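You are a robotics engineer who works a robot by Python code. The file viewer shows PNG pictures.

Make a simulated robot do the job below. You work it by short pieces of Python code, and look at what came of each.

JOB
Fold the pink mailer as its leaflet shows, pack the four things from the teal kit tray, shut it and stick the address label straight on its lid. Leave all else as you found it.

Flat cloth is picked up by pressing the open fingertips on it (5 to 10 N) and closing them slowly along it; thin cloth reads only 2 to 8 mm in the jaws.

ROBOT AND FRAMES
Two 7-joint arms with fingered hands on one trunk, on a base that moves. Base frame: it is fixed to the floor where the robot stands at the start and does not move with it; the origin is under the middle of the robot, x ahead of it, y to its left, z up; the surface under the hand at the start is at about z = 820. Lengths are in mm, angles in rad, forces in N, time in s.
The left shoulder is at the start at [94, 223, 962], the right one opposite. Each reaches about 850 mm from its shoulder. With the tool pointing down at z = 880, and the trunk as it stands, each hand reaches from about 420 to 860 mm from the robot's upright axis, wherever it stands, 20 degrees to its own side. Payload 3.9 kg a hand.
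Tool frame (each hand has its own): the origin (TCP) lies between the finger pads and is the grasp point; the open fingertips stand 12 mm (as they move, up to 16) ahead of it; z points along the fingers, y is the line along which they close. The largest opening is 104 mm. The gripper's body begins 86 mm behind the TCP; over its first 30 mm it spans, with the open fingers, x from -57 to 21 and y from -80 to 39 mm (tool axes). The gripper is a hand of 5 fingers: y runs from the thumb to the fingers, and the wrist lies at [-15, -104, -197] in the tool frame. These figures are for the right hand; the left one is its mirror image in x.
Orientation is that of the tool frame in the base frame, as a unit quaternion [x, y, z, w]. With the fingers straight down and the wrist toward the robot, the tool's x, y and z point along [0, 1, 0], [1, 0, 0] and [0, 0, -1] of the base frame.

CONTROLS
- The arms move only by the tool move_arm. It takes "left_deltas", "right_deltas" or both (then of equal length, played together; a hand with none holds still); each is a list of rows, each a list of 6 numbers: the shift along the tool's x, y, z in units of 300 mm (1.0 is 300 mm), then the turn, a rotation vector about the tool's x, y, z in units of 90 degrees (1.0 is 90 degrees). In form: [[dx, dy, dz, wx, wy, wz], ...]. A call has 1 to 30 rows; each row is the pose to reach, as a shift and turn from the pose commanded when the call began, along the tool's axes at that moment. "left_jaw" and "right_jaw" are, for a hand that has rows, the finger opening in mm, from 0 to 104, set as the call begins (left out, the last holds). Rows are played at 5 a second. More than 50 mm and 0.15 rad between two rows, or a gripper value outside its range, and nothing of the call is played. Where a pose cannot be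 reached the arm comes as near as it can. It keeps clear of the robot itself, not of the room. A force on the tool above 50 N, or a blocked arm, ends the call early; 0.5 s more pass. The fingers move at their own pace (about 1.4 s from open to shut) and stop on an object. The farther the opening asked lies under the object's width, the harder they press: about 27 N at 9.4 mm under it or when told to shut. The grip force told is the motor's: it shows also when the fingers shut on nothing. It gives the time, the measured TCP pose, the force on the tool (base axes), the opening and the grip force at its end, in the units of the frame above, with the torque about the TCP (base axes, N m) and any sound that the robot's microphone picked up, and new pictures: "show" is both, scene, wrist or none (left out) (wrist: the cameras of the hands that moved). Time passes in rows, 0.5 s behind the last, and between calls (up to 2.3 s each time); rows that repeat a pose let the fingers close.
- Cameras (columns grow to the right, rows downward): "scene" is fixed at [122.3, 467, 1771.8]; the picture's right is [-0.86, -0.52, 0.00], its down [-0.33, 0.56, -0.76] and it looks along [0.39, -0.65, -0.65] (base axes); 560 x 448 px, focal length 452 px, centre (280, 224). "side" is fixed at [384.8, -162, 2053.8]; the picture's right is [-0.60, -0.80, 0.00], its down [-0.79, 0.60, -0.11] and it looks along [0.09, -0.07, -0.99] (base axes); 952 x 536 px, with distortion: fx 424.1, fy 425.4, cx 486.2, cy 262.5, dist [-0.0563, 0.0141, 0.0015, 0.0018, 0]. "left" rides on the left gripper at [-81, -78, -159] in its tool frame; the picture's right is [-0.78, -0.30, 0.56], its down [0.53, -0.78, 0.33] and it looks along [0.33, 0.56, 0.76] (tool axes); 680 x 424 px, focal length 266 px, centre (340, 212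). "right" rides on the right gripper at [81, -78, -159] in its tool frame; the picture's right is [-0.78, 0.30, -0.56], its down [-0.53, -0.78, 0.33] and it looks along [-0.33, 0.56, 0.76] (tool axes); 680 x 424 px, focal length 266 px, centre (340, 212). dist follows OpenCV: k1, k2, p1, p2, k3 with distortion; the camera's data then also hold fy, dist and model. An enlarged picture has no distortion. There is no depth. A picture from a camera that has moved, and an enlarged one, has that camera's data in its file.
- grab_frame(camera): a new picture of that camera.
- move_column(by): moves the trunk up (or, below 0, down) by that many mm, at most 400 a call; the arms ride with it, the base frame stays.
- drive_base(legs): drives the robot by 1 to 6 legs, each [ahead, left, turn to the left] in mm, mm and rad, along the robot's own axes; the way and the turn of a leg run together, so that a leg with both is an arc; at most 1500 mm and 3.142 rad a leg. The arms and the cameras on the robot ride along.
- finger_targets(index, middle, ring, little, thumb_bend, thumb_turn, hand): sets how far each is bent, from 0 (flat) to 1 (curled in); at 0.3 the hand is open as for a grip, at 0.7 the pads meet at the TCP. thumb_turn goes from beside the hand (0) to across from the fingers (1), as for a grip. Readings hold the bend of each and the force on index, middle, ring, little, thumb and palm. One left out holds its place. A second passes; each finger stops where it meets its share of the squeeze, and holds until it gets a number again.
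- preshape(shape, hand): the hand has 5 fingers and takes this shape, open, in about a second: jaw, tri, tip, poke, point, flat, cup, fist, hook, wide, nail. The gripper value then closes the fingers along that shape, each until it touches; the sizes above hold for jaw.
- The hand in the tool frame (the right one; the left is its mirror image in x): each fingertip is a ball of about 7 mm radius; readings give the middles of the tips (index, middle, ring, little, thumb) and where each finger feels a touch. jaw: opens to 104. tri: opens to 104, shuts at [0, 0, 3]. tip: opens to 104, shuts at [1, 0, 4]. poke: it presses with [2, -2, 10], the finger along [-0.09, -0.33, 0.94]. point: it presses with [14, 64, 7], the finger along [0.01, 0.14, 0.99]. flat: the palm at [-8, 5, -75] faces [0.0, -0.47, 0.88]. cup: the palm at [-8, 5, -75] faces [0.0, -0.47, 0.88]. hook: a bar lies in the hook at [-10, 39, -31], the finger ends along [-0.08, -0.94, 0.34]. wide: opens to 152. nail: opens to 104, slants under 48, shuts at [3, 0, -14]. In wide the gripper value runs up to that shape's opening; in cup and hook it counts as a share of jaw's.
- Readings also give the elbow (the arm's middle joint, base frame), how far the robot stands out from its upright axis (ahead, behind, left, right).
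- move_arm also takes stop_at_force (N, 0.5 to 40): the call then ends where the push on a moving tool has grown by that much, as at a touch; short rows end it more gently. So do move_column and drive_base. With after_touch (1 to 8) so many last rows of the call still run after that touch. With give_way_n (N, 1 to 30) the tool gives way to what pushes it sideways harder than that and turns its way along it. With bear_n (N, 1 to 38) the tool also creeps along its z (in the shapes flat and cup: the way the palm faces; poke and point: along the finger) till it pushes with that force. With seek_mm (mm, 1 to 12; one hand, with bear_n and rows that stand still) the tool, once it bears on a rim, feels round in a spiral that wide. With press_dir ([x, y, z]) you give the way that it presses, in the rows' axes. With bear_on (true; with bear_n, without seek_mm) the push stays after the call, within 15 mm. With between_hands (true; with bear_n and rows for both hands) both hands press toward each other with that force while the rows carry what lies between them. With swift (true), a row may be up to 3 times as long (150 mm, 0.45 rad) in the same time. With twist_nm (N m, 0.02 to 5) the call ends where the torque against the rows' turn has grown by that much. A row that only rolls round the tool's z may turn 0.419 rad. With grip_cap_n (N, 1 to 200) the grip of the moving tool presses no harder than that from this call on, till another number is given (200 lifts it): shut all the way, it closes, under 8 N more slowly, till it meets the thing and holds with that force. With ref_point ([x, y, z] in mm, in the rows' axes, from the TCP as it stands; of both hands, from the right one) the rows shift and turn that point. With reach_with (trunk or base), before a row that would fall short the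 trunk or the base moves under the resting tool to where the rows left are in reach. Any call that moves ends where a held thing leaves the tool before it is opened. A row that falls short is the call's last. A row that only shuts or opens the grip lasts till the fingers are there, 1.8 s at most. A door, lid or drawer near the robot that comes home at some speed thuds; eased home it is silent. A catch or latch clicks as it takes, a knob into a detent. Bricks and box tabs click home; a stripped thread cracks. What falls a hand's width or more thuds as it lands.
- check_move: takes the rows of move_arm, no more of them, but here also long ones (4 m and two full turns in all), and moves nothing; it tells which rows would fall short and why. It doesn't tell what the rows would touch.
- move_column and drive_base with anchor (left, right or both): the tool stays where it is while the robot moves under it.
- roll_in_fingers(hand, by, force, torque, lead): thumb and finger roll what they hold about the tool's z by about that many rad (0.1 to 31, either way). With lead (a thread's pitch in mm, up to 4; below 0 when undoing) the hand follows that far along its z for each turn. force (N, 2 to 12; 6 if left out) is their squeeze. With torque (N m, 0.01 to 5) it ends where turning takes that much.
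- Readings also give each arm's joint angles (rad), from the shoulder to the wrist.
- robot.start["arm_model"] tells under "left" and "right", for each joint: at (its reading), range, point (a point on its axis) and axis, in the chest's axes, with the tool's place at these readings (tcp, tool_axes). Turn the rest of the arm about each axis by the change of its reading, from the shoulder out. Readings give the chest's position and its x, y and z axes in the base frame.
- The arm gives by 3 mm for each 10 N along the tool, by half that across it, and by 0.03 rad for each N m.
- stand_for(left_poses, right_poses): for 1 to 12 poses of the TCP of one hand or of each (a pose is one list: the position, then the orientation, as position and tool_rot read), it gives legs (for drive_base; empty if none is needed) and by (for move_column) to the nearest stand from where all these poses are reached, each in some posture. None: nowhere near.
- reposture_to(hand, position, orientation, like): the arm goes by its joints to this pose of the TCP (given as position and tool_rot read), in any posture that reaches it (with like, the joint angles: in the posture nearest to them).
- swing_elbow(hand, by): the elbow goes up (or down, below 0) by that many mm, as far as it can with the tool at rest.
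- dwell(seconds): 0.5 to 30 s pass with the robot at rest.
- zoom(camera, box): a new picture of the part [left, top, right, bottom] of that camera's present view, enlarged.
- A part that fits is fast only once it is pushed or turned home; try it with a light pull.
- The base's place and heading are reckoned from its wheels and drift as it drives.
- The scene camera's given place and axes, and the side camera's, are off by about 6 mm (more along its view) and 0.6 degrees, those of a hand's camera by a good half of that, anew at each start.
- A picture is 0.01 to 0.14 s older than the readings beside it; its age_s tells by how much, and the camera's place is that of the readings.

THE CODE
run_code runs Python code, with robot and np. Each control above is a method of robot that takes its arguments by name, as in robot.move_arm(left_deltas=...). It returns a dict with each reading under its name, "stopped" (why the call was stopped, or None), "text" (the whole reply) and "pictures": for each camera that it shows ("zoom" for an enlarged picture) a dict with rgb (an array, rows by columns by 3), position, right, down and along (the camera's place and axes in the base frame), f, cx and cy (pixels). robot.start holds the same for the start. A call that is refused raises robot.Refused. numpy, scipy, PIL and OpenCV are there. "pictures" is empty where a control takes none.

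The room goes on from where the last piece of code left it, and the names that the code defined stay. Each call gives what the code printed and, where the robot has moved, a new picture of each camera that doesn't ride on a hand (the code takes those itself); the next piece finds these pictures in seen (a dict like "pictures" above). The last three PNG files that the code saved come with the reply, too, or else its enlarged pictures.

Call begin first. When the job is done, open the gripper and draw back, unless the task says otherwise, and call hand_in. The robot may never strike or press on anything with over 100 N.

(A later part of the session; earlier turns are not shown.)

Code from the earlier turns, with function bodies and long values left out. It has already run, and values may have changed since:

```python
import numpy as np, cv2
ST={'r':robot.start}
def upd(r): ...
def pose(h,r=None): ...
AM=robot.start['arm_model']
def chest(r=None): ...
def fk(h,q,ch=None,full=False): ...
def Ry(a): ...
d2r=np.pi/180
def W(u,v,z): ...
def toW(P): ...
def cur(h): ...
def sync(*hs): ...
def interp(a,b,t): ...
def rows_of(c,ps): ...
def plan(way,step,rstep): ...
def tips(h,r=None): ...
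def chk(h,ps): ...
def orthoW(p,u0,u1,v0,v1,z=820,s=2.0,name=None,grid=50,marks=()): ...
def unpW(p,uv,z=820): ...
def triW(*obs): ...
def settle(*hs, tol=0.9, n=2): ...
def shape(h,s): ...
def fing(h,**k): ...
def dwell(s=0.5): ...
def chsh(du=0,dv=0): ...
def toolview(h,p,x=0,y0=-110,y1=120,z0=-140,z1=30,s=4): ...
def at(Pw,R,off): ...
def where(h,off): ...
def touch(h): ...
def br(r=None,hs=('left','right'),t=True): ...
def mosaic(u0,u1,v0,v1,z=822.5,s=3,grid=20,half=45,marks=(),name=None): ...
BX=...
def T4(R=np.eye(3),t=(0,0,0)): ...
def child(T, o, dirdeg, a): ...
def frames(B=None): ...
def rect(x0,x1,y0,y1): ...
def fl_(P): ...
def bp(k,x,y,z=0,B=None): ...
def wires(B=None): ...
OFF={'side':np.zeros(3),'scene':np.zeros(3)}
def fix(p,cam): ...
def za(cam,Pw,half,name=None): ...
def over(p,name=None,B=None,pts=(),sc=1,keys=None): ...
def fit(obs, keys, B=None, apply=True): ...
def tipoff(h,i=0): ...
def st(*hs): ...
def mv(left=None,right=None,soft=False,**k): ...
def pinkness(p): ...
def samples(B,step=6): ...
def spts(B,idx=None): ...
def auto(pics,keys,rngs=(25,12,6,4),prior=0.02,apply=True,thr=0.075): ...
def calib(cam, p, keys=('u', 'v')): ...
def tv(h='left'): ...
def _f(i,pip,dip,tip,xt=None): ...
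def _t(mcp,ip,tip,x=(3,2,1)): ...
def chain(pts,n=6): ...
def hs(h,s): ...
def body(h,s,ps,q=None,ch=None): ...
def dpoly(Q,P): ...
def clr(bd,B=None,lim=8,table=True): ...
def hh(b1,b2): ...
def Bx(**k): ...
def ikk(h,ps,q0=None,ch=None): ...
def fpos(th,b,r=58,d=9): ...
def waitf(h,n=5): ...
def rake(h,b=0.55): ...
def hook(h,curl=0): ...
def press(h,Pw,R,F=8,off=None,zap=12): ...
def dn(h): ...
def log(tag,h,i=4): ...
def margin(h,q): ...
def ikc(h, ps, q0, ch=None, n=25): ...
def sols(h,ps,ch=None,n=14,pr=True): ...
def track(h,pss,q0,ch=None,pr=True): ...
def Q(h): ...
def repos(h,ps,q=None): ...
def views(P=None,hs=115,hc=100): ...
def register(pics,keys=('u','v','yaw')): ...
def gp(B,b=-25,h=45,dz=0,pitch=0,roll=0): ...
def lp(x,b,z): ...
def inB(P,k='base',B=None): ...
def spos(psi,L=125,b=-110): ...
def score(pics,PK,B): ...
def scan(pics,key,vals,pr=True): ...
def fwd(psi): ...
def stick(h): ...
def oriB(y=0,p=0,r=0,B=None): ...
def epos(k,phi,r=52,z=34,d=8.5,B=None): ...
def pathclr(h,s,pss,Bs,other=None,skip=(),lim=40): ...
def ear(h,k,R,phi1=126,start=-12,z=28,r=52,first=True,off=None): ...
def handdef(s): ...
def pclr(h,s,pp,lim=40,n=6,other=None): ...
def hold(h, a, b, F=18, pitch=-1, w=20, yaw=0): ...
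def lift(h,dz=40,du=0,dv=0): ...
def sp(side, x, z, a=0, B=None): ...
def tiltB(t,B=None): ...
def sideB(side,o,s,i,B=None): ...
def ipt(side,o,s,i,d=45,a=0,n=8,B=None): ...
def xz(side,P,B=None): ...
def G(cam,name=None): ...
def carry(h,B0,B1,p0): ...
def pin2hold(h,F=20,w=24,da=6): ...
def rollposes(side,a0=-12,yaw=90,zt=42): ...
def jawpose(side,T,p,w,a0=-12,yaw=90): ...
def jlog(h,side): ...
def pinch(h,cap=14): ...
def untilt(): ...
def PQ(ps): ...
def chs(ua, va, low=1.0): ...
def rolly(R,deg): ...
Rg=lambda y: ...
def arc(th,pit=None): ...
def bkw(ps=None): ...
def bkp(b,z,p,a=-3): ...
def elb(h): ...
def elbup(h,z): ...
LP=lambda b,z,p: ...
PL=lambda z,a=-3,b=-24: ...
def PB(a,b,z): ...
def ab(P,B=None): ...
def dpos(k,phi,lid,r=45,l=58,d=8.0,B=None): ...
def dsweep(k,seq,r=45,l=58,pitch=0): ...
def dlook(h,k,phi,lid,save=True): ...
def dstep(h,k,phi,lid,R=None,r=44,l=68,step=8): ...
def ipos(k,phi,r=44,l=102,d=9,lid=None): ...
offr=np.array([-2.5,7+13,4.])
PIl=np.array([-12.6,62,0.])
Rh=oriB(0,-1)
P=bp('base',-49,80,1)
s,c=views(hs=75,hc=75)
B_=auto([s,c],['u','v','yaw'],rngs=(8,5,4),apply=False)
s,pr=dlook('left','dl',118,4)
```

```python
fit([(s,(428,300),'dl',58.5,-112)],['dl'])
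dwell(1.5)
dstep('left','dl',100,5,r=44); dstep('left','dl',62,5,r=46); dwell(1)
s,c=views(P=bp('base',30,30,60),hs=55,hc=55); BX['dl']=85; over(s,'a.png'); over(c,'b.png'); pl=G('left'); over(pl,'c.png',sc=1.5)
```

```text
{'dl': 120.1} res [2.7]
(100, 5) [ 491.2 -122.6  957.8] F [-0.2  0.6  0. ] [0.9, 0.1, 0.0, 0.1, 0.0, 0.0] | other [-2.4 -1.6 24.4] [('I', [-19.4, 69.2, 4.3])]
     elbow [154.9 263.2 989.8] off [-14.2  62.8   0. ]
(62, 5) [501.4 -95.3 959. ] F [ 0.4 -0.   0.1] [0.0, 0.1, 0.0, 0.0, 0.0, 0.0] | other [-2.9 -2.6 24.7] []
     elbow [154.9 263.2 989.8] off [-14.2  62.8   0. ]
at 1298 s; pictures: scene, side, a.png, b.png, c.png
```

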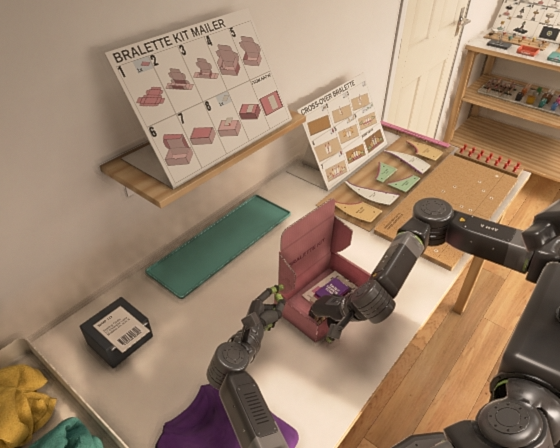

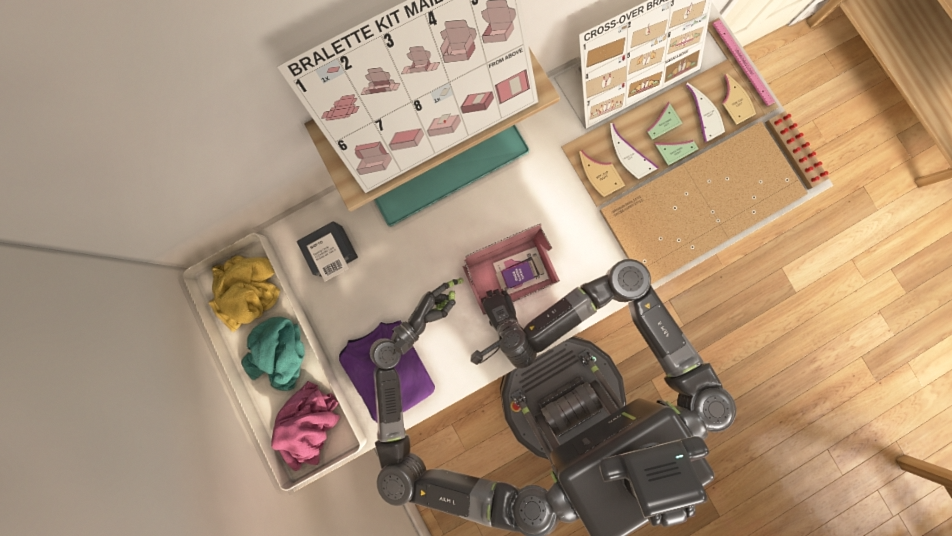

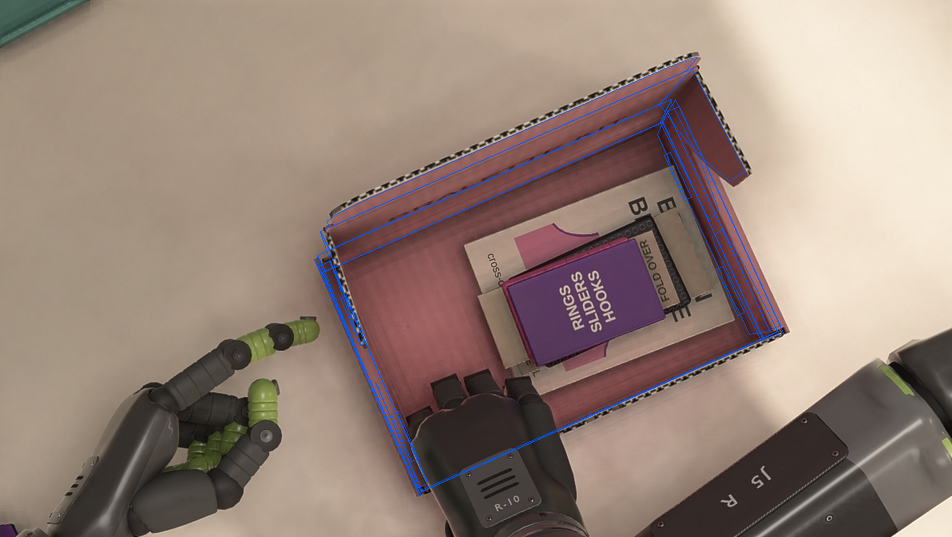

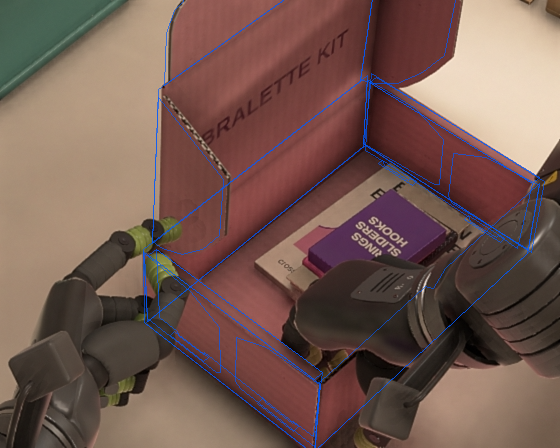

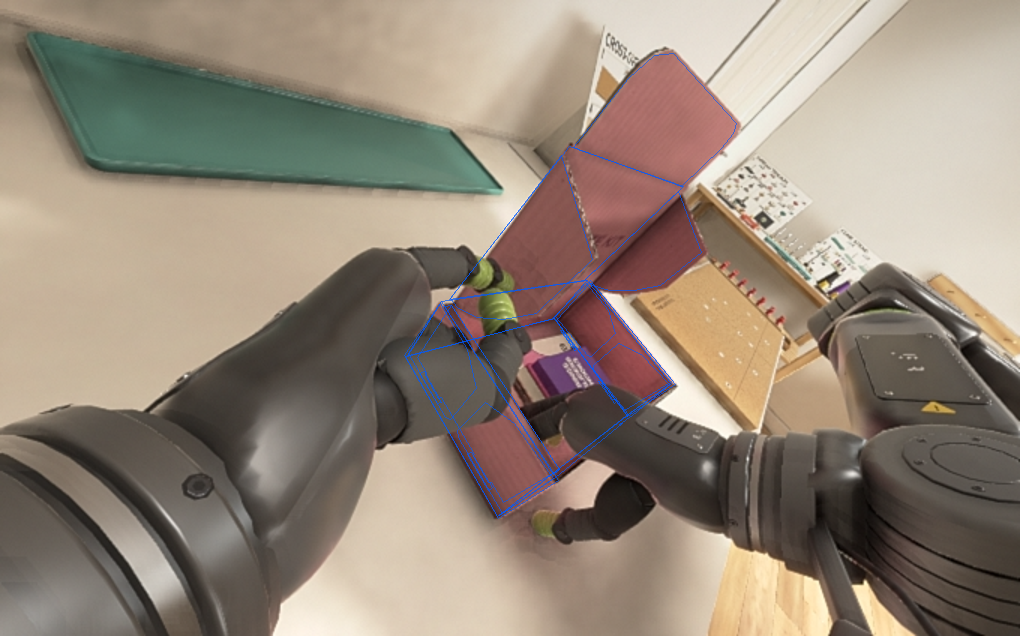

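```python
BX['dl']=86; BX['dr']=82; BX['lid']=5
print([ (n,AM['right']['range'][i]) for i,n in enumerate('1234567')])
import dis
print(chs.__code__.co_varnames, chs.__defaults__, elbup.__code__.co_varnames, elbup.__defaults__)
src='''
def elev(B=None): B=B or BX; return 180-B['b']-B['lid']
def Be(e,tk,B=None):
    B=dict(B or BX); B['lid']=180-B['b']-e; B['tk']=tk; return B
def tkpose(e,tk,lead,b=-40,r=42,roll=0):
    B=Be(e,tk); p=90-(e-tk)+lead
    R=oriB(0,p)@Ry(roll*d2r)
    return at(bp('tk',r,b,0,B),R,(0,0,3)),B,p
'''
open('h25.py','w').write(src); exec(src)
print('e now',elev())
tseq=[(87,0,10),(87,15,15),(90,30,10),(93,45,5),(95,60,-3),(96,75,-8),(97,90,-14),(97,103,-20)]
offl=np.array([2.5,7+17,4.])
holds={'front':(at(bp('base',-47,53,8),oriB(0,-1),np.array([2.5,20,4.])),'jaw26'),'side':(at(bp('base',-48,78,8),oriB(-85,-1),offl),'jaw34'),'side60':(at(bp('base',-46,76,8),oriB(-60,-1),np.array([2.5,7+22,4.])),'jaw44')}
for hn,(ph_,sh) in holds.items():
    bL=body('left',sh,ph_); print(hn,[c for c in clr(bL,Be(87,0),lim=12) if c[1] not in('base','table')])
    for b,roll in ((-45,0),(-45,25),(-45,-25),(0,0)):
        o=[]
        for e,tk,ld in tseq:
            ps,B,p=tkpose(e,tk,ld,b=b,roll=roll); bR=body('right','jaw0',ps)
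            o.append((hh(bR,bL)[0],([c for c in clr(bR,B,lim=30) if c[1]!='tk']+[(99,)])[0]))
        print('  b',b,'roll',roll,'wrist',ab(toW(ps[0]+ps[1]@np.array([-15,-104,-197.]))),'hands',min(x[0] for x in o),'box',min(x[1] for x in o))
```

```text
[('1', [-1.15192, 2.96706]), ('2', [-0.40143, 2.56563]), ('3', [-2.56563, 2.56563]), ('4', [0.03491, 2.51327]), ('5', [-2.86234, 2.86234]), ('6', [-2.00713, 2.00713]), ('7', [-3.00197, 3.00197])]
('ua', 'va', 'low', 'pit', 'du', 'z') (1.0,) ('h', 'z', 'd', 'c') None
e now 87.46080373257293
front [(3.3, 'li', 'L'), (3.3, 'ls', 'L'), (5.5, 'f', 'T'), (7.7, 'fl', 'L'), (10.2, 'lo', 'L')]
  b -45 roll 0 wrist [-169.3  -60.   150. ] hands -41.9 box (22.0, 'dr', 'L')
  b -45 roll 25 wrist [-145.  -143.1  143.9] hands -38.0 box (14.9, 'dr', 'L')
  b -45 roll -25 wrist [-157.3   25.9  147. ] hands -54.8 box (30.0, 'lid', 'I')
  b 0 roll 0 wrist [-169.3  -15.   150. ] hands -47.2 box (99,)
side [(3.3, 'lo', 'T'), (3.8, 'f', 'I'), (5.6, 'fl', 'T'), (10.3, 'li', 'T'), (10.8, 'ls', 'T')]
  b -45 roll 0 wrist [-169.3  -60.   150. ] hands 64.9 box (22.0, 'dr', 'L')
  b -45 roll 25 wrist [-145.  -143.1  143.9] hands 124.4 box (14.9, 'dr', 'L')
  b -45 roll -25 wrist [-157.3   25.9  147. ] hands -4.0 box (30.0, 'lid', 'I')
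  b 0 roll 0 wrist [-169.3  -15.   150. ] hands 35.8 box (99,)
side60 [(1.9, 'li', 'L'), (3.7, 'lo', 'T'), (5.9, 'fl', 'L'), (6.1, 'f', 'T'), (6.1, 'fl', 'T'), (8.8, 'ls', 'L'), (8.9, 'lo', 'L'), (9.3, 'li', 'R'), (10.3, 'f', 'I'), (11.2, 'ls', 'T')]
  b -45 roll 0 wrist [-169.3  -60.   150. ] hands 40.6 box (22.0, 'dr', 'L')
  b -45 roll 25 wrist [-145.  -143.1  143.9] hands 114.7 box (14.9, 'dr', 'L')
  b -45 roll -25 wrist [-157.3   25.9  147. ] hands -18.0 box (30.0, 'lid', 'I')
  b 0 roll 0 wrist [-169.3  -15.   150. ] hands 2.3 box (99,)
at 1298 s; pictures: none, as the robot has not moved
```

```python
c0,Rc0=chest()
print(toW(c0),Rc0.round(2))
def chb(du=0,dz=0,dv=0): return (c0+W(du,dv,dz),Rc0)
for du,dz in ((0,0),(-70,0),(-70,60),(0,60)):
    for b,roll in ((-35,0),(-45,15)):
        print('du',du,'dz',dz,'b',b,'roll',roll)
        pss=[tkpose(e,tk,ld,b=b,roll=roll)[0] for e,tk,ld in tseq]
        o=track('right',[(pss[0][0]+[0,0,40],pss[0][1])]+pss,[2.0,.5,-1.6,1.8,1.3,-1.4,1.3],chb(du,dz),pr=False)
        if o is None: print('   fail'); continue
        for q in (o[1],o[4],o[-1]): print('  ',q.round(2).tolist(),'m %.2f'%margin('right',q).min(),toW(fk('right',q,chb(du,dz),True)[2][3]))
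    q=ikc('left',holds['side'][0],[1.6,.6,-1.3,1.4,1.8,-1.4,-.6],chb(du,dz)); print('   left hold',None if q is None else (q.round(2).tolist(),margin('left',q).min().round(2),toW(fk('left',q,chb(du,dz),True)[2][3])))
```

```text
[ -69.  -216.3 1084.8] [[ 1.   0.1  0.1]
 [-0.1  1.  -0. ]
 [-0.1 -0.   1. ]]
du 0 dz 0 b -35 roll 0
   [2.1, 0.39, -1.6, 1.61, 1.1, -1.47, 1.34] m 0.54 [ 256.6 -541.5 1202.7]
   [1.89, 0.44, -1.64, 2.03, 0.27, -1.67, 1.65] m 0.33 [ 270.6 -557.2 1136.9]
   [0.85, 0.29, -1.01, 1.99, -1.01, -1.24, 1.2] m 0.52 [ 188.7 -515.5  848.4]
du 0 dz 0 b -45 roll 15
   [1.94, 0.56, -1.41, 1.73, 1.05, -1.35, 1.38] m 0.66 [ 250.1 -593.1 1153.2]
   [1.52, 0.61, -1.26, 2.12, 0.12, -1.42, 1.48] m 0.39 [ 248.  -607.3 1037.9]
   [0.81, 0.48, -0.94, 2.07, -0.89, -0.97, 1.4] m 0.44 [ 168.7 -572.9  856.8]
   left hold ([1.37, 0.68, -1.24, 1.61, 1.74, -1.23, -0.76], np.float64(0.78), array([218.7, 201.9, 999.1]))
du -70 dz 0 b -35 roll 0
   [1.98, 0.29, -1.49, 1.3, 1.01, -1.41, 1.13] m 0.60 [ 207.  -509.3 1172.4]
   [1.64, 0.39, -1.38, 1.77, 0.11, -1.5, 1.38] m 0.51 [ 210.6 -543.4 1067.8]
   [0.98, 0.28, -1.01, 1.74, -0.96, -1.14, 1.35] m 0.68 [ 147.8 -509.9  877.7]
du -70 dz 0 b -45 roll 15
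   [1.87, 0.45, -1.35, 1.43, 1.02, -1.26, 1.18] m 0.74 [ 199.3 -559.8 1138.5]
   [1.46, 0.53, -1.17, 1.86, 0.1, -1.22, 1.37] m 0.65 [ 186.6 -586.3 1020.2]
   [0.9, 0.41, -0.9, 1.82, -0.9, -0.83, 1.5] m 0.70 [ 123.9 -553.2  870. ]
   left hold ([1.42, 0.52, -1.22, 1.25, 1.78, -1.3, -0.96], np.float64(0.7), array([ 179.5,  156.1, 1004.6]))
du -70 dz 60 b -35 roll 0
   [1.87, 0.32, -1.5, 1.38, 0.9, -1.38, 1.21] m 0.63 [ 213.2 -518.8 1196.5]
   [1.44, 0.39, -1.32, 1.78, -0.07, -1.47, 1.37] m 0.54 [ 203.  -541.2 1067.8]
   [0.86, 0.26, -1.01, 1.66, -1.13, -1.09, 1.48] m 0.66 [ 123.  -505.5  909.3]
du -70 dz 60 b -45 roll 15
   [1.76, 0.48, -1.37, 1.5, 0.91, -1.22, 1.25] m 0.79 [ 200.4 -568.7 1162.3]
   [1.29, 0.52, -1.14, 1.86, -0.06, -1.17, 1.39] m 0.65 [ 172.7 -584.3 1031.2]
   [0.78, 0.38, -0.89, 1.73, -1.13, -0.77, 1.67] m 0.78 [  98.4 -545.5  902.2]
   left hold ([1.3, 0.49, -1.2, 1.2, 1.71, -1.25, -1.03], np.float64(0.76), array([ 172.6,  148.2, 1031.1]))
du 0 dz 60 b -35 roll 0
   [1.98, 0.41, -1.61, 1.69, 0.97, -1.46, 1.42] m 0.55 [ 267.6 -548.  1225. ]
   [1.61, 0.44, -1.55, 2.03, 0.03, -1.7, 1.56] m 0.31 [ 274.7 -557.7 1115.9]
   [0.7, 0.28, -0.99, 1.9, -1.19, -1.14, 1.33] m 0.61 [ 151.8 -512.1  877.5]
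du 0 dz 60 b -45 roll 15
   [1.81, 0.58, -1.42, 1.81, 0.91, -1.32, 1.44] m 0.69 [ 253.4 -600.  1175.2]
   [1.29, 0.6, -1.21, 2.13, -0.08, -1.37, 1.45] m 0.39 [ 232.9 -604.4 1035.8]
   [0.66, 0.45, -0.91, 1.98, -1.11, -0.88, 1.55] m 0.53 [ 134.1 -566.   886.7]
   left hold ([1.24, 0.66, -1.23, 1.57, 1.67, -1.17, -0.84], np.float64(0.84), array([ 210.3,  196.1, 1026.1]))
at 1298 s; pictures: none, as the robot has not moved
```

```python
lift('right',25); mv(right=(None,None),hold=2,rj=32,quiet=True); lift('right',95)
mv(right=[(PB(-80,-60,990),oriB(0,0))],step=25); st('right')
pl1=at(bp('base',30,200,160),cur('left')[1],PIl); pl2=(PB(-20,230,980),oriB(-70,0))
m=pclr('left','point',[pl1,pl2],other=body('right','jaw32',cur('right'))); assert m>10
mv(left=[pl1,pl2],step=30,rstep=0.14); st('left'); shape('left','jaw'); waitf('left'); mv(left=(None,None),hold=6,lj=42,quiet=True)
print(elb('left'),elb('right'))
r=upd(robot.drive_base(legs=[[-80,0,0]])); sync(); br(); print(r['base'] if 'base' in r else [ (k,r[k]) for k in r if 'base' in k])
r=upd(robot.move_column(by=60)); sync(); br(); print(toW(chest()[0]))
```

```text
R [ 366.4 -272.1  993.2] F [ 0.6 -1.  -0.4] w 32.0 ff [0.1, 0.1, 0.0, 0.0, 0.0, 0.0] err [-3.1  0.8  3.2] 
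left clear [(17.5, 'dl', 'I'), (192.7, 'I', 'I'), (99,), (202.5, 'cam', 'cam')]
L [457.    7.5 979.7] F [-0.  -0.7 -0.6] w 0.1 ff [0.0, 0.1, 0.1, 0.0, 0.1, 0.0] err [-0.4 -2.4 -0.3] 
[ 191.7  243.9 1068.5] [ 259.2 -579.  1154.2]
L [378.7  12.3 980. ] F [ 1.9 -0.4  0.4] w 42.0 ff [0.0, 0.0, 0.0, 0.0, 0.1, 0.0]  
R [ 292.1 -272.   988.7] F [0.2 0.3 0. ] w 32.0 ff [0.0, 0.0, 0.0, 0.0, 0.0, 0.0]  
[]
L [ 378.1   13.6 1039.6] F [-1.  -0.   0.6] w 42.0 ff [0.0, 0.1, 0.1, 0.0, 0.0, 0.0]  
R [ 291.7 -271.8 1047.4] F [-0.  -0.5 -0.1] w 32.0 ff [0.0, 0.1, 0.1, 0.1, 0.0, 0.0]  
[-166.8 -216.5 1149.7]
at 1320 s; pictures: scene, side
```

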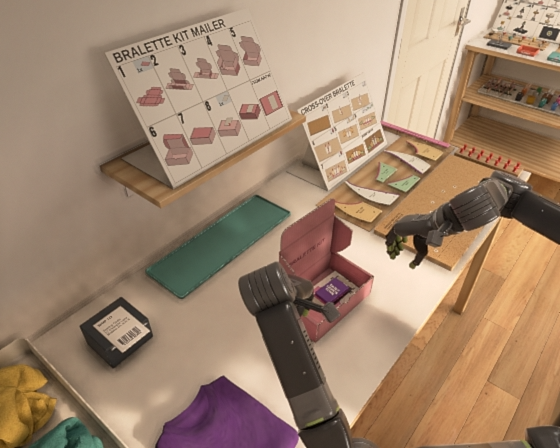

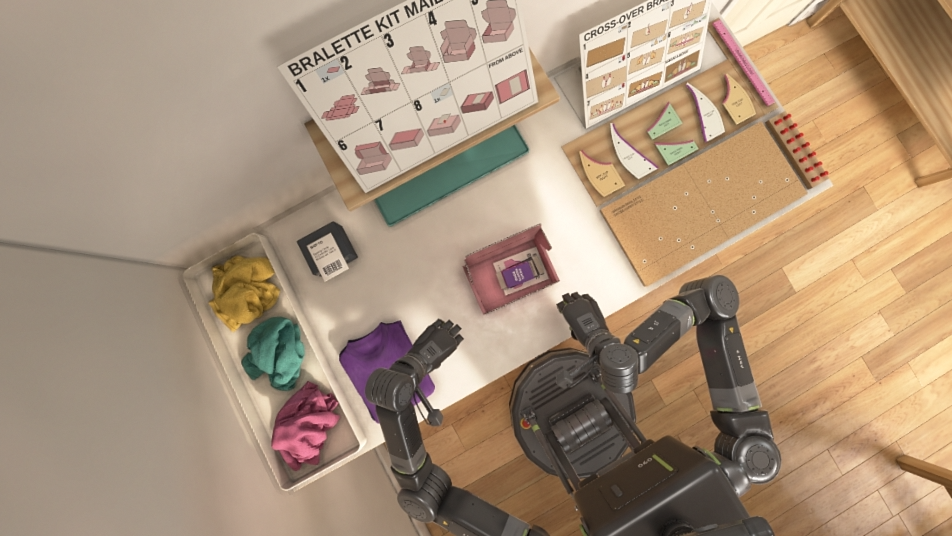

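```python
mv(left=(PB(-40,190,950),oriB(-75,0)),right=(PB(-110,-110,950),oriB(10,0)),step=25); st('left','right')
pl,pr=G('left'),G('right')
Bl=auto([pl],['u','v','yaw'],rngs=(10,6,4),apply=False); Br=auto([pr],['u','v','yaw'],rngs=(10,6,4),apply=False); B2=auto([pl,pr],['u','v','yaw','lid'],rngs=(10,6,4),apply=False)
s,c=views(hs=75,hc=75); auto([s],['u','v','yaw','lid'],rngs=(8,5,4),apply=False)
print({k:round(BX[k],1) for k in ('u','v','yaw','lid')})
over(pl,'a.png',sc=1.5); over(pr,'b.png',sc=1.5); over(s,'c.png',pts=list(tips('left'))+list(tips('right')))
```

```text
L [433.7 -30.7 951.4] F [ 0.6 -1.1 -0.4] w 42.0 ff [0.0, 0.0, 0.0, 0.0, 0.0, 0.0] err [ 0.1 -2.7  1.4] 
R [ 338.1 -316.5  949.8] F [ 0.3 -0.4 -0.2] w 32.0 ff [0.1, 0.0, 0.0, 0.1, 0.0, 0.0] err [ 3.4  3.2 -0.2] 
fit {'u': 455.2, 'v': -215.9, 'yaw': -5.9} med res 0.46 [223]
fit {'u': 454.8, 'v': -217.9, 'yaw': -5.8} med res 0.35 [198]
fit {'u': 455.0, 'v': -217.8, 'yaw': -5.9, 'lid': 4.9} med res 0.59 [218, 204]
fit {'u': 454.9, 'v': -219.2, 'yaw': -5.9, 'lid': 5.0} med res 0.38 [358]
{'u': 455.0, 'v': -221.0, 'yaw': -5.6, 'lid': 5}
at 1324 s; pictures: scene, side, a.png, b.png, c.png
```

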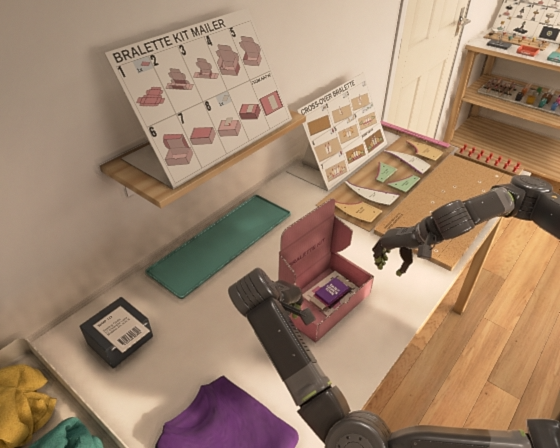

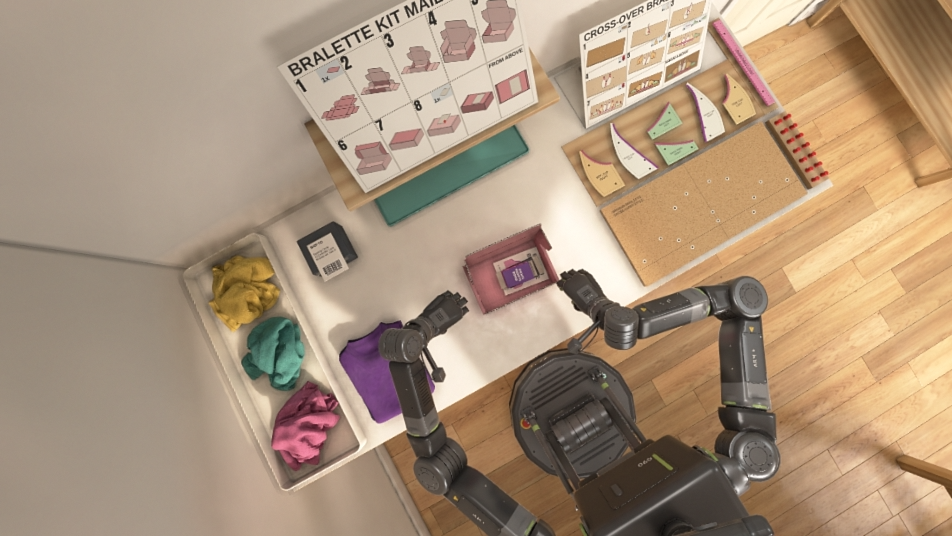

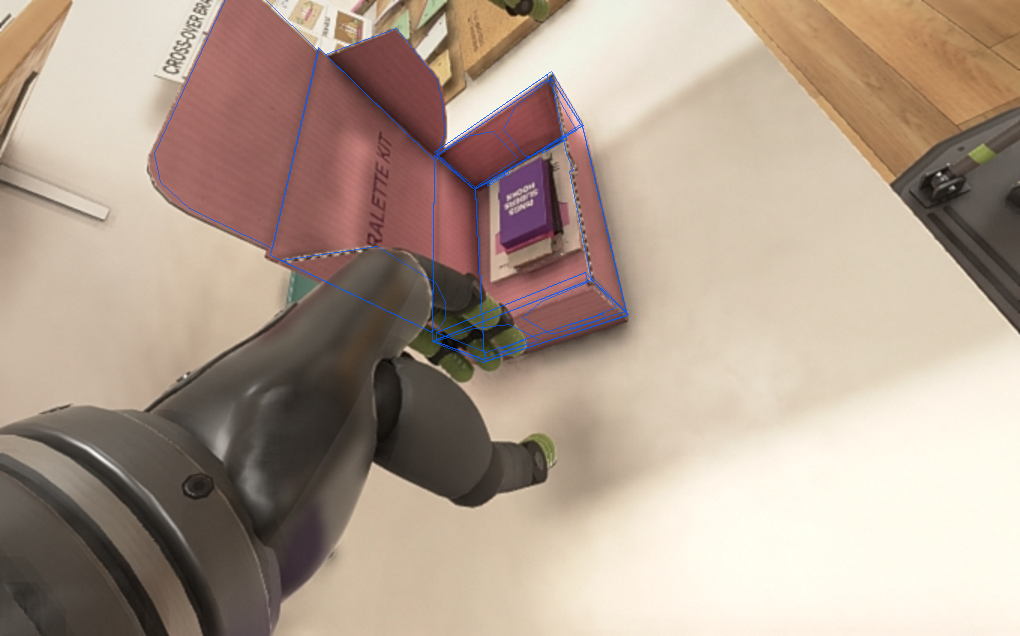

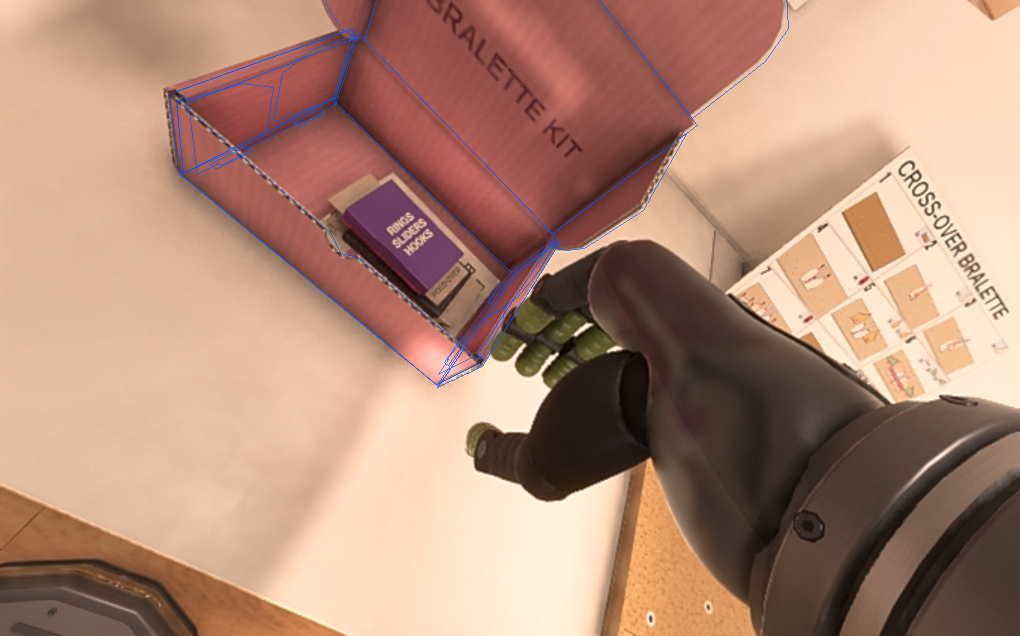

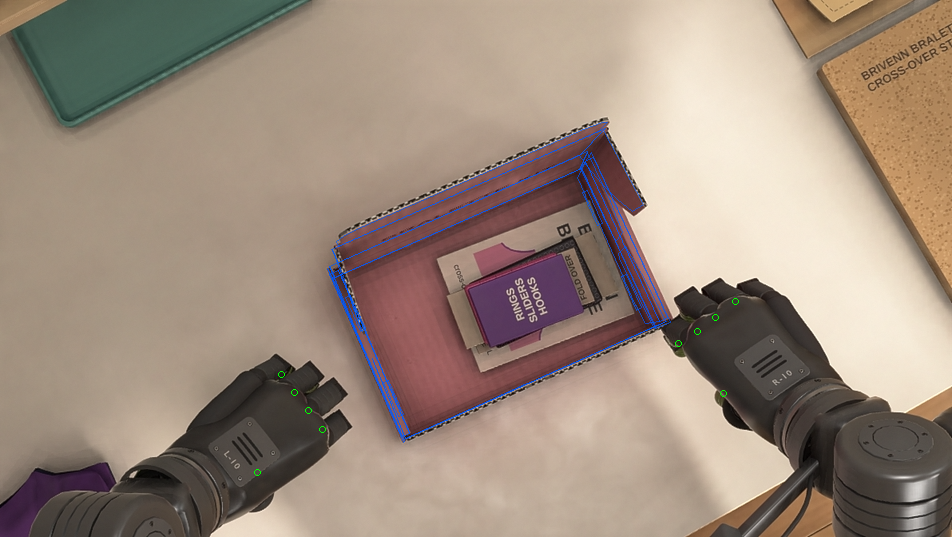

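```python
BX.update(u=455.0,v=-217.5,yaw=-5.9,lid=5.0); OFF['side']=OFF['side']+np.array([0,1.6,0])
offl=np.array([2.5,7+19,4.]); Rh=oriB(-82,-1); P=bp('base',-45,77,1)
pa=[at(P+[-8,30,100],Rh,offl),at(P+[-3,0,95],Rh,offl),at(P+[0,0,45],Rh,offl),at(P+[0,0,7],Rh,offl)]
m=pclr('left','jaw42',pa[:3],other=body('right','jaw32',cur('right')),n=10)
print([c for c in clr(body('left','jaw38',pa[3]),lim=20) if c[1] not in('base','table')])
chk('left',pa)
```

```text
left clear [(9.5, 'dl', 'L'), (171.3, 'I', 'I'), (12.5, 'dl', 'palm'), (143.7, 'I', 'I'), (6.9, 'dl', 'palm'), (143.7, 'I', 'I')]
[(6.0, 'lo', 'T'), (7.4, 'f', 'I'), (8.3, 'fl', 'T'), (12.0, 'ls', 'T'), (12.5, 'dl', 'palm'), (13.0, 'li', 'T'), (14.3, 'f', 'T'), (14.9, 'li', 'L'), (16.9, 'li', 'R'), (18.8, 'fl', 'L'), (19.0, 'li', 'M'), (19.6, 'f', 'palm')]
every row is in reach
left fingertips at the last pose, as now bent (base frame): [[388.0, -190.0, 829.0], [405.0, -191.0, 829.0], [421.0, -194.0, 833.0], [436.0, -197.0, 845.0], [399.0, -134.0, 831.0]]
at 1324 s; pictures: scene, side
```

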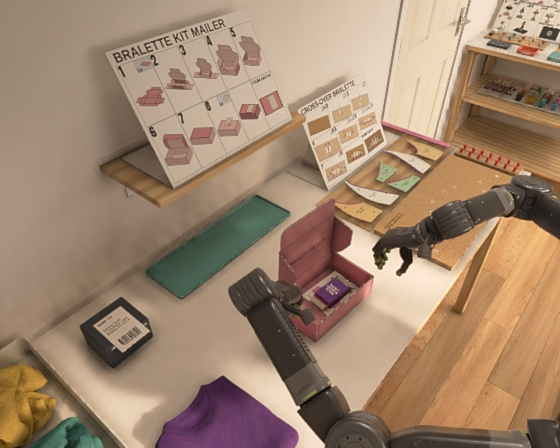

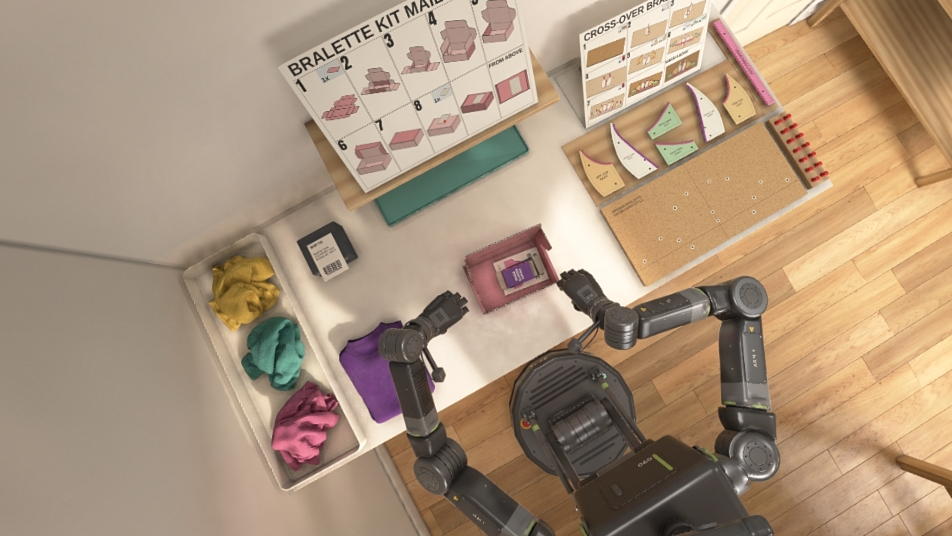

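```python
P=bp('base',-45,79,1)
pa=[at(P+[-10,30,100],Rh,offl),at(P+[-4,0,95],Rh,offl),at(P+[-1,0,45],Rh,offl)]
mv(left=pa[:2],step=20); st('left'); mv(left=pa[2],step=10); st('left'); print(ab(tips('left')))
mv(left=(None,None),hold=2,lj=38,quiet=True)
mv(left=at(P+[0,0,16],Rh,offl),step=8,quiet=True)
mv(left=at(P,Rh,offl),step=2,stop_at_force=3)
mv(left=(None,None),hold=8,bear_n=25,bear_on=True,press_dir=dn('left'))
print(ab(tips('left')))
s,c=views(hs=65,hc=75); auto([s],['u','v','yaw','lid'],rngs=(8,5,4),apply=False); over(s,'a.png'); over(G('right'),'b.png',sc=1.5)
```

```text
L [ 410.5 -109.3  921.4] F [-1.  -0.1  0.2] w 42.0 ff [0.0, 0.1, 0.1, 0.0, 0.0, 0.0] err [-0.4 -0.8 -0.6] 
L [ 411.5 -106.8  871.5] F [-0.9  0.6 -0.4] w 42.0 ff [0.1, 0.0, 0.0, 0.0, 0.0, 0.0] err [-2.4  1.7 -0.5] 
[[-52.8  77.3  48.4]
 [-36.3  78.8  47.8]
 [-19.4  80.9  51.3]
 [ -4.2  81.   63.2]
 [-55.2 134.   49.2]]
L [ 419.  -108.8  835.9] F [1.5 0.2 0.6] w 38.4 ff [0.8, 0.0, 0.1, 0.0, 0.1, 0.0]   touch I:[-10.   27.2  11.6]@[ 410.  -136.2  823.9]
  STOP: stopped in row 7 (left hand): the force on the tool changed by as much as was asked; the commanded pose now li
L [ 417.4 -110.8  834.7] F [-0.3  1.  21. ] w 38.7 ff [18.9, 5.6, 0.0, 0.0, 0.1, 0.0]   touch I:[-9.6 26.  11.6]@[ 408.9 -137.3  823.4] M:[ 8.3 26.3 12.1]@[ 426.8 -136.9  823. ]
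[[-50.7  77.    9.5]
 [-33.8  75.9   9.2]
 [-18.1  79.   14.2]
 [ -1.5  79.5  25.9]
 [-51.9 129.1  10.5]]
fit {'u': 454.8, 'v': -218.7, 'yaw': -5.8, 'lid': 5.0} med res 0.40 [311]
at 1335 s; pictures: scene, side, a.png, b.png
```

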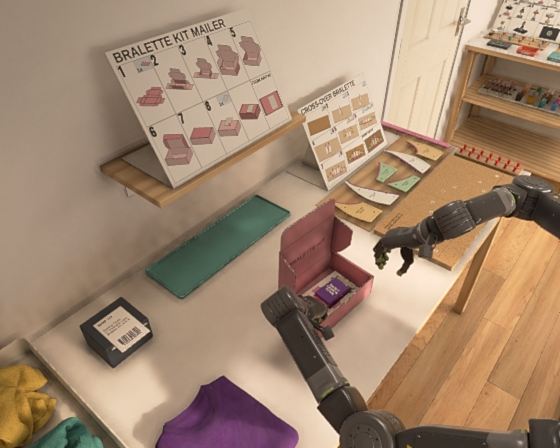

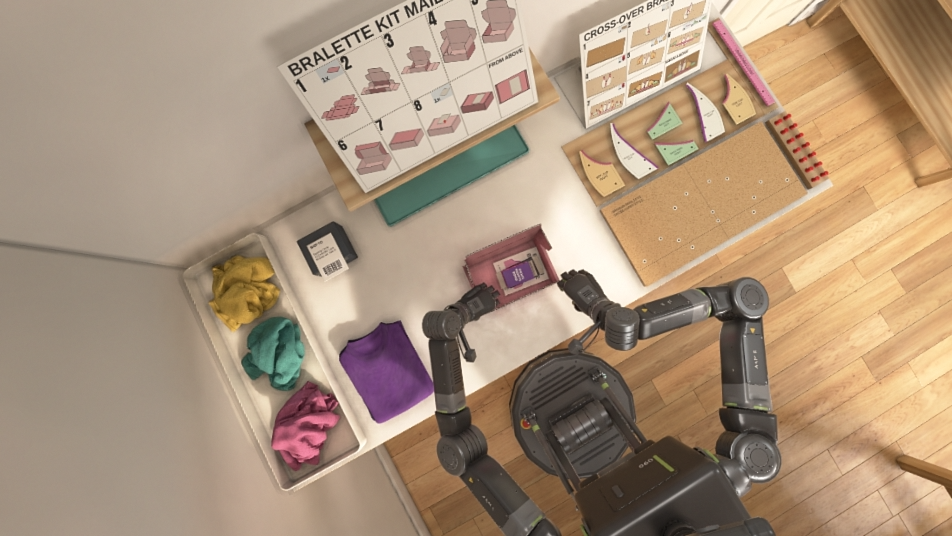

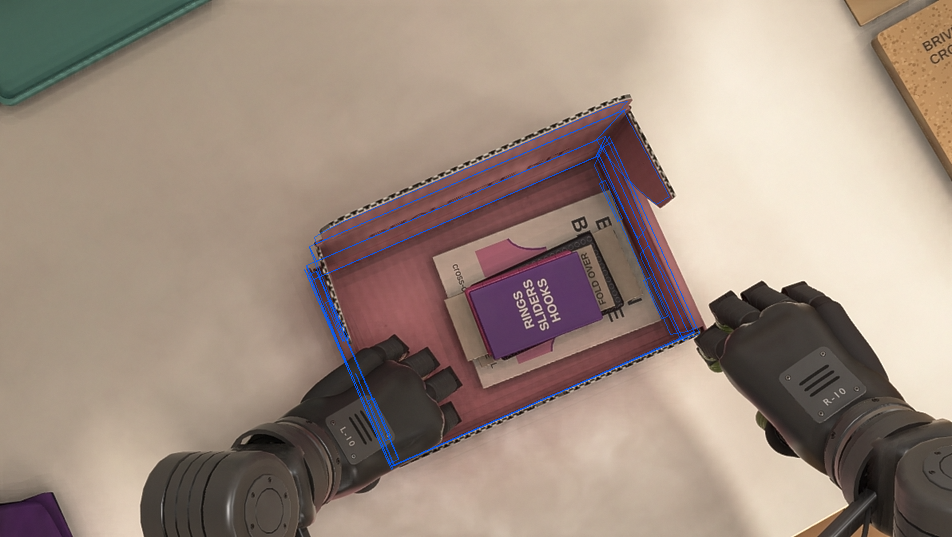

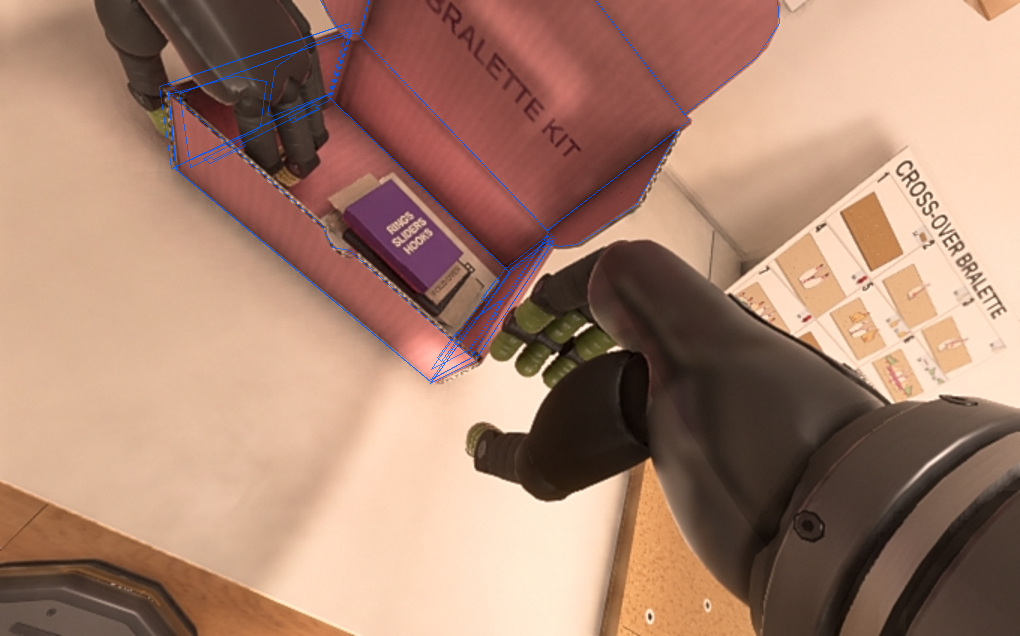

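```python
BX['v']=-218.3
mv(right=(PB(-100,-90,1080),oriB(5,0)),step=30,quiet=True)
shape('right','tri'); waitf('right'); mv(right=(None,None),hold=6,rj=40,quiet=True)
e0=elev()
pA=(PB(-30,-50,1135),oriB(0,5)); pB=tkpose(e0,0,5,b=-40,r=90)[0]; pC=tkpose(e0,0,5,b=-40,r=40)[0]
m=pclr('right','tri40',[pA,pB,pC],other=body('left','jaw38',cur('left')),n=10); chk('right',[pA,pB,pC]); assert m>5
mv(right=[pA,pB],step=25); st('right'); mv(right=pC,step=10); st('right'); br()
F=frames()['tk']; print((tips('right')-F[:3,3])@F[:3,:3])
s,c=views(P=bp('base',50,-20,200),hs=70,hc=75); pr=G('right'); over(c,'a.png',pts=tips('right')); over(pr,'b.png',sc=1.5); print(elb('right'))
```

```text
right clear [(99,), (201.8, 'I', 'palm'), (24.6, 'tk', 'M'), (209.7, 'T', 'L'), (8.1, 'tk', 'R'), (170.8, 'T', 'L')]
every row is in reach
right fingertips at the last pose, as now bent (base frame): [[505.0, -330.0, 1073.0], [501.0, -346.0, 1074.0], [457.0, -353.0, 1127.0], [453.0, -363.0, 1133.0], [450.0, -325.0, 1067.0]]
R [ 513.8 -266.3 1124.9] F [-0.8  0.4  0.5] w 40.9 ff [0.1, 0.0, 0.1, 0.1, 0.0, 0.0] err [-0.8 -1.6  2.7] 
R [ 517.4 -263.4 1071.5] F [ 0.1 -0.6 -0.3] w 40.9 ff [0.0, 0.0, 0.1, 0.0, 0.1, 0.0] err [ 0.6  1.5 -0.7] 
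L [ 418.1 -115.6  833.9] F [-0.2 -5.9 24.4] w 40.2 ff [21.2, 3.1, 0.1, 0.0, 0.0, 0.1]   touch I:[-9.9 27.5 11.4]@[ 409.3 -143.6  823. ] M:[ 7.3 24.1 10.7]@[ 426.3 -139.6  823.7]
R [ 517.  -266.1 1070.6] F [-0.2 -0.1 -0.7] w 40.9 ff [0.0, 0.0, 0.0, 0.0, 0.0, 0.0] err [ 0.2 -1.2 -1.6] 
[[ 40.5 -32.6 -27.1]
 [ 40.  -49.  -27.6]
 [ 96.  -66.7  12.8]
 [101.2 -77.1  14.2]
 [ 36.1 -40.7  26.7]]
[ 199.2 -488.7 1168. ]
at 1349 s; pictures: scene, side, a.png, b.png
```

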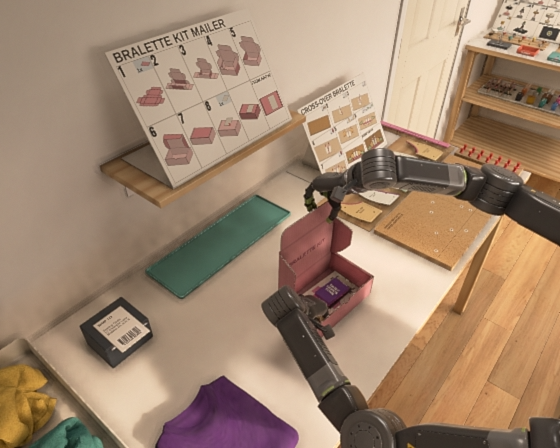

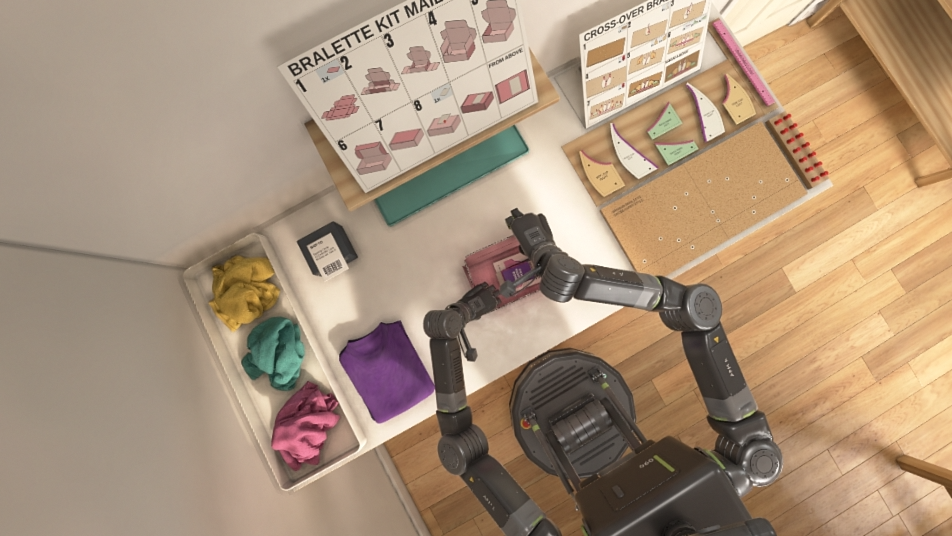

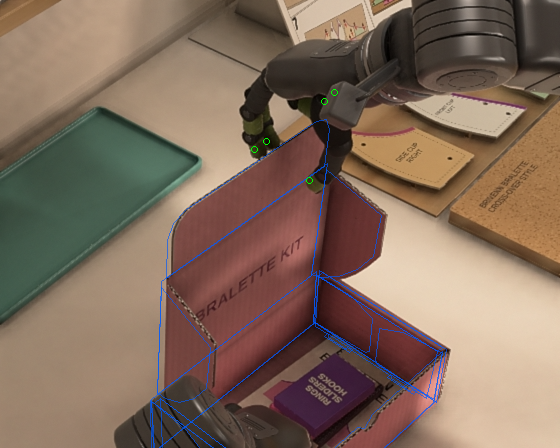

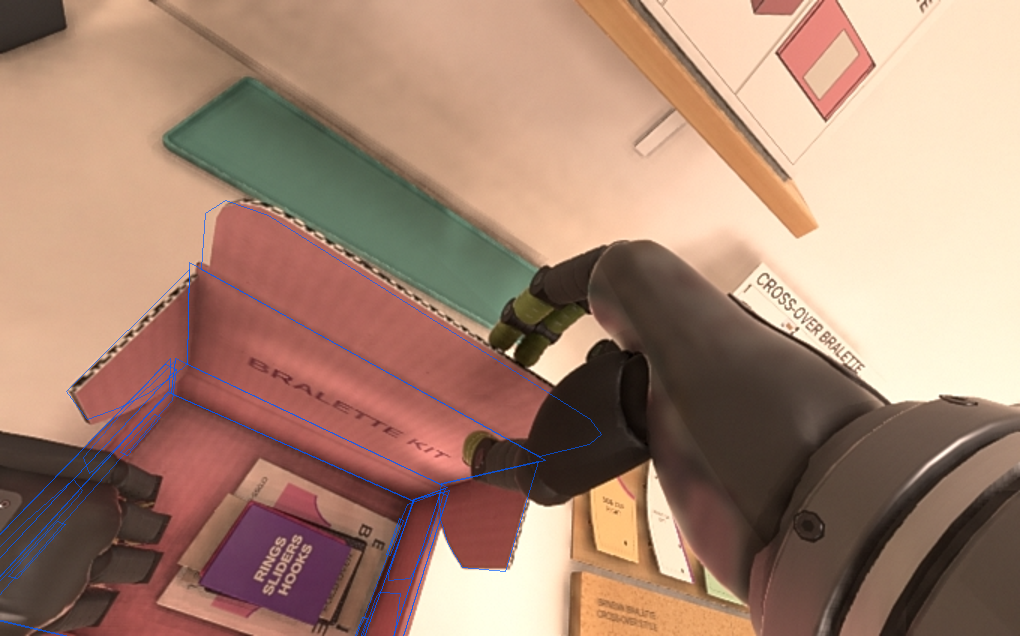

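```python
s,c=views(hs=75,hc=75)
auto([s,pr],['u','v','yaw','lid'],rngs=(10,6,4))
e0=elev(); print(e0)
mv(right=tkpose(e0,0,5,b=-38,r=41)[0],step=5,quiet=True)
mv(right=(None,None),hold=8,rj=0,grip_cap_n=24); 
F=frames()['tk']; print((tips('right')-F[:3,3])@F[:3,:3])
src='''
def tstep(e,tk,lead,b=-38,r=41,step=6):
    ps,B,p=tkpose(e,tk,lead,b=b,r=r); mv(right=ps,step=step,rstep=0.1,hold=1,quiet=True); 
    r_=ST['r']; print((e,tk,round(p)),'F',toW(r_['right_force']),'ff',r_['right_finger forces'],'w',r_['right_width'],'| L',toW(pose('left')[0]),toW(r_['left_force']),'elb',elb('right'))
def tlook(e,tk,h='right',save=True,base=False):
    BX.update(Be(e,tk)); s,c=views(P=bp('base',20,0,130),hs=80,hc=75); pr=G(h)
    auto([s,c,pr],['lid','tk']+(['u','v','yaw'] if base else []),rngs=(14,8,5,4)); print('   e',round(elev(),1),'tk',round(BX['tk'],1))
    F=frames()['tk']; print('   tips in tk',((tips(h)-F[:3,3])@F[:3,:3])[[0,1,4]].round(1).tolist())
    if save: over(c,'a.png',pts=tips(h)); over(pr,'b.png',sc=1.5)
    return s,c,pr
'''
open('h25.py','a').write(src); exec(src)
tstep(86,8,14); tstep(87,18,15)
s,c,pr=tlook(87,18)
```

```text
fit {'u': 454.5, 'v': -220.0, 'yaw': -5.9, 'lid': 4.8} med res 1.62 [221, 92]
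87.7031672790346
R [ 515.8 -265.5 1073.2] F [ 0.   0.4 -0. ] w 0.0 ff [11.7, 10.0, 0.0, 0.0, 21.5, 0.1] err [-1.4 -0.8 -0.1]  touch I:[9.2 1.5 3.4]@[ 518.7 -256.6 1070. ] M:[-9.   1.3  3. ]@[ 516.5 -274.6 1070.4] T:[-0.6 -1.6  3. ]@[ 514.6 -266.  1070. ]
[[ 40.6 -29.6  -4.1]
 [ 41.7 -48.2  -3.1]
 [108.6 -64.3  11.9]
 [114.5 -76.1  14.3]
 [ 41.7 -38.9   8.8]]
(86, 8, 26) F [-0.4 -1.2 -0.5] ff [16.2, 9.5, 0.1, 0.1, 26.1, 0.1] w 0.0 | L [ 417.7 -115.4  833.9] [-0.3 -4.8 24.6] elb [ 190.5 -522.6 1146.6]
(87, 18, 36) F [-1.4  0.   1.8] ff [13.7, 11.4, 0.0, 0.0, 25.5, 0.1] w 0.0 | L [ 417.7 -115.1  835. ] [ 1.5 -4.1 25.2] elb [ 188.5 -534.4 1130.9]
fit {'lid': 8.5, 'tk': 13.0} med res 1.41 [299, 159, 48]
   e 83.9 tk 13.0
   tips in tk [[38.3, -29.7, -10.2], [40.1, -45.4, -10.2], [38.6, -37.6, 1.8]]
at 1357 s; pictures: scene, side, a.png, b.png
```

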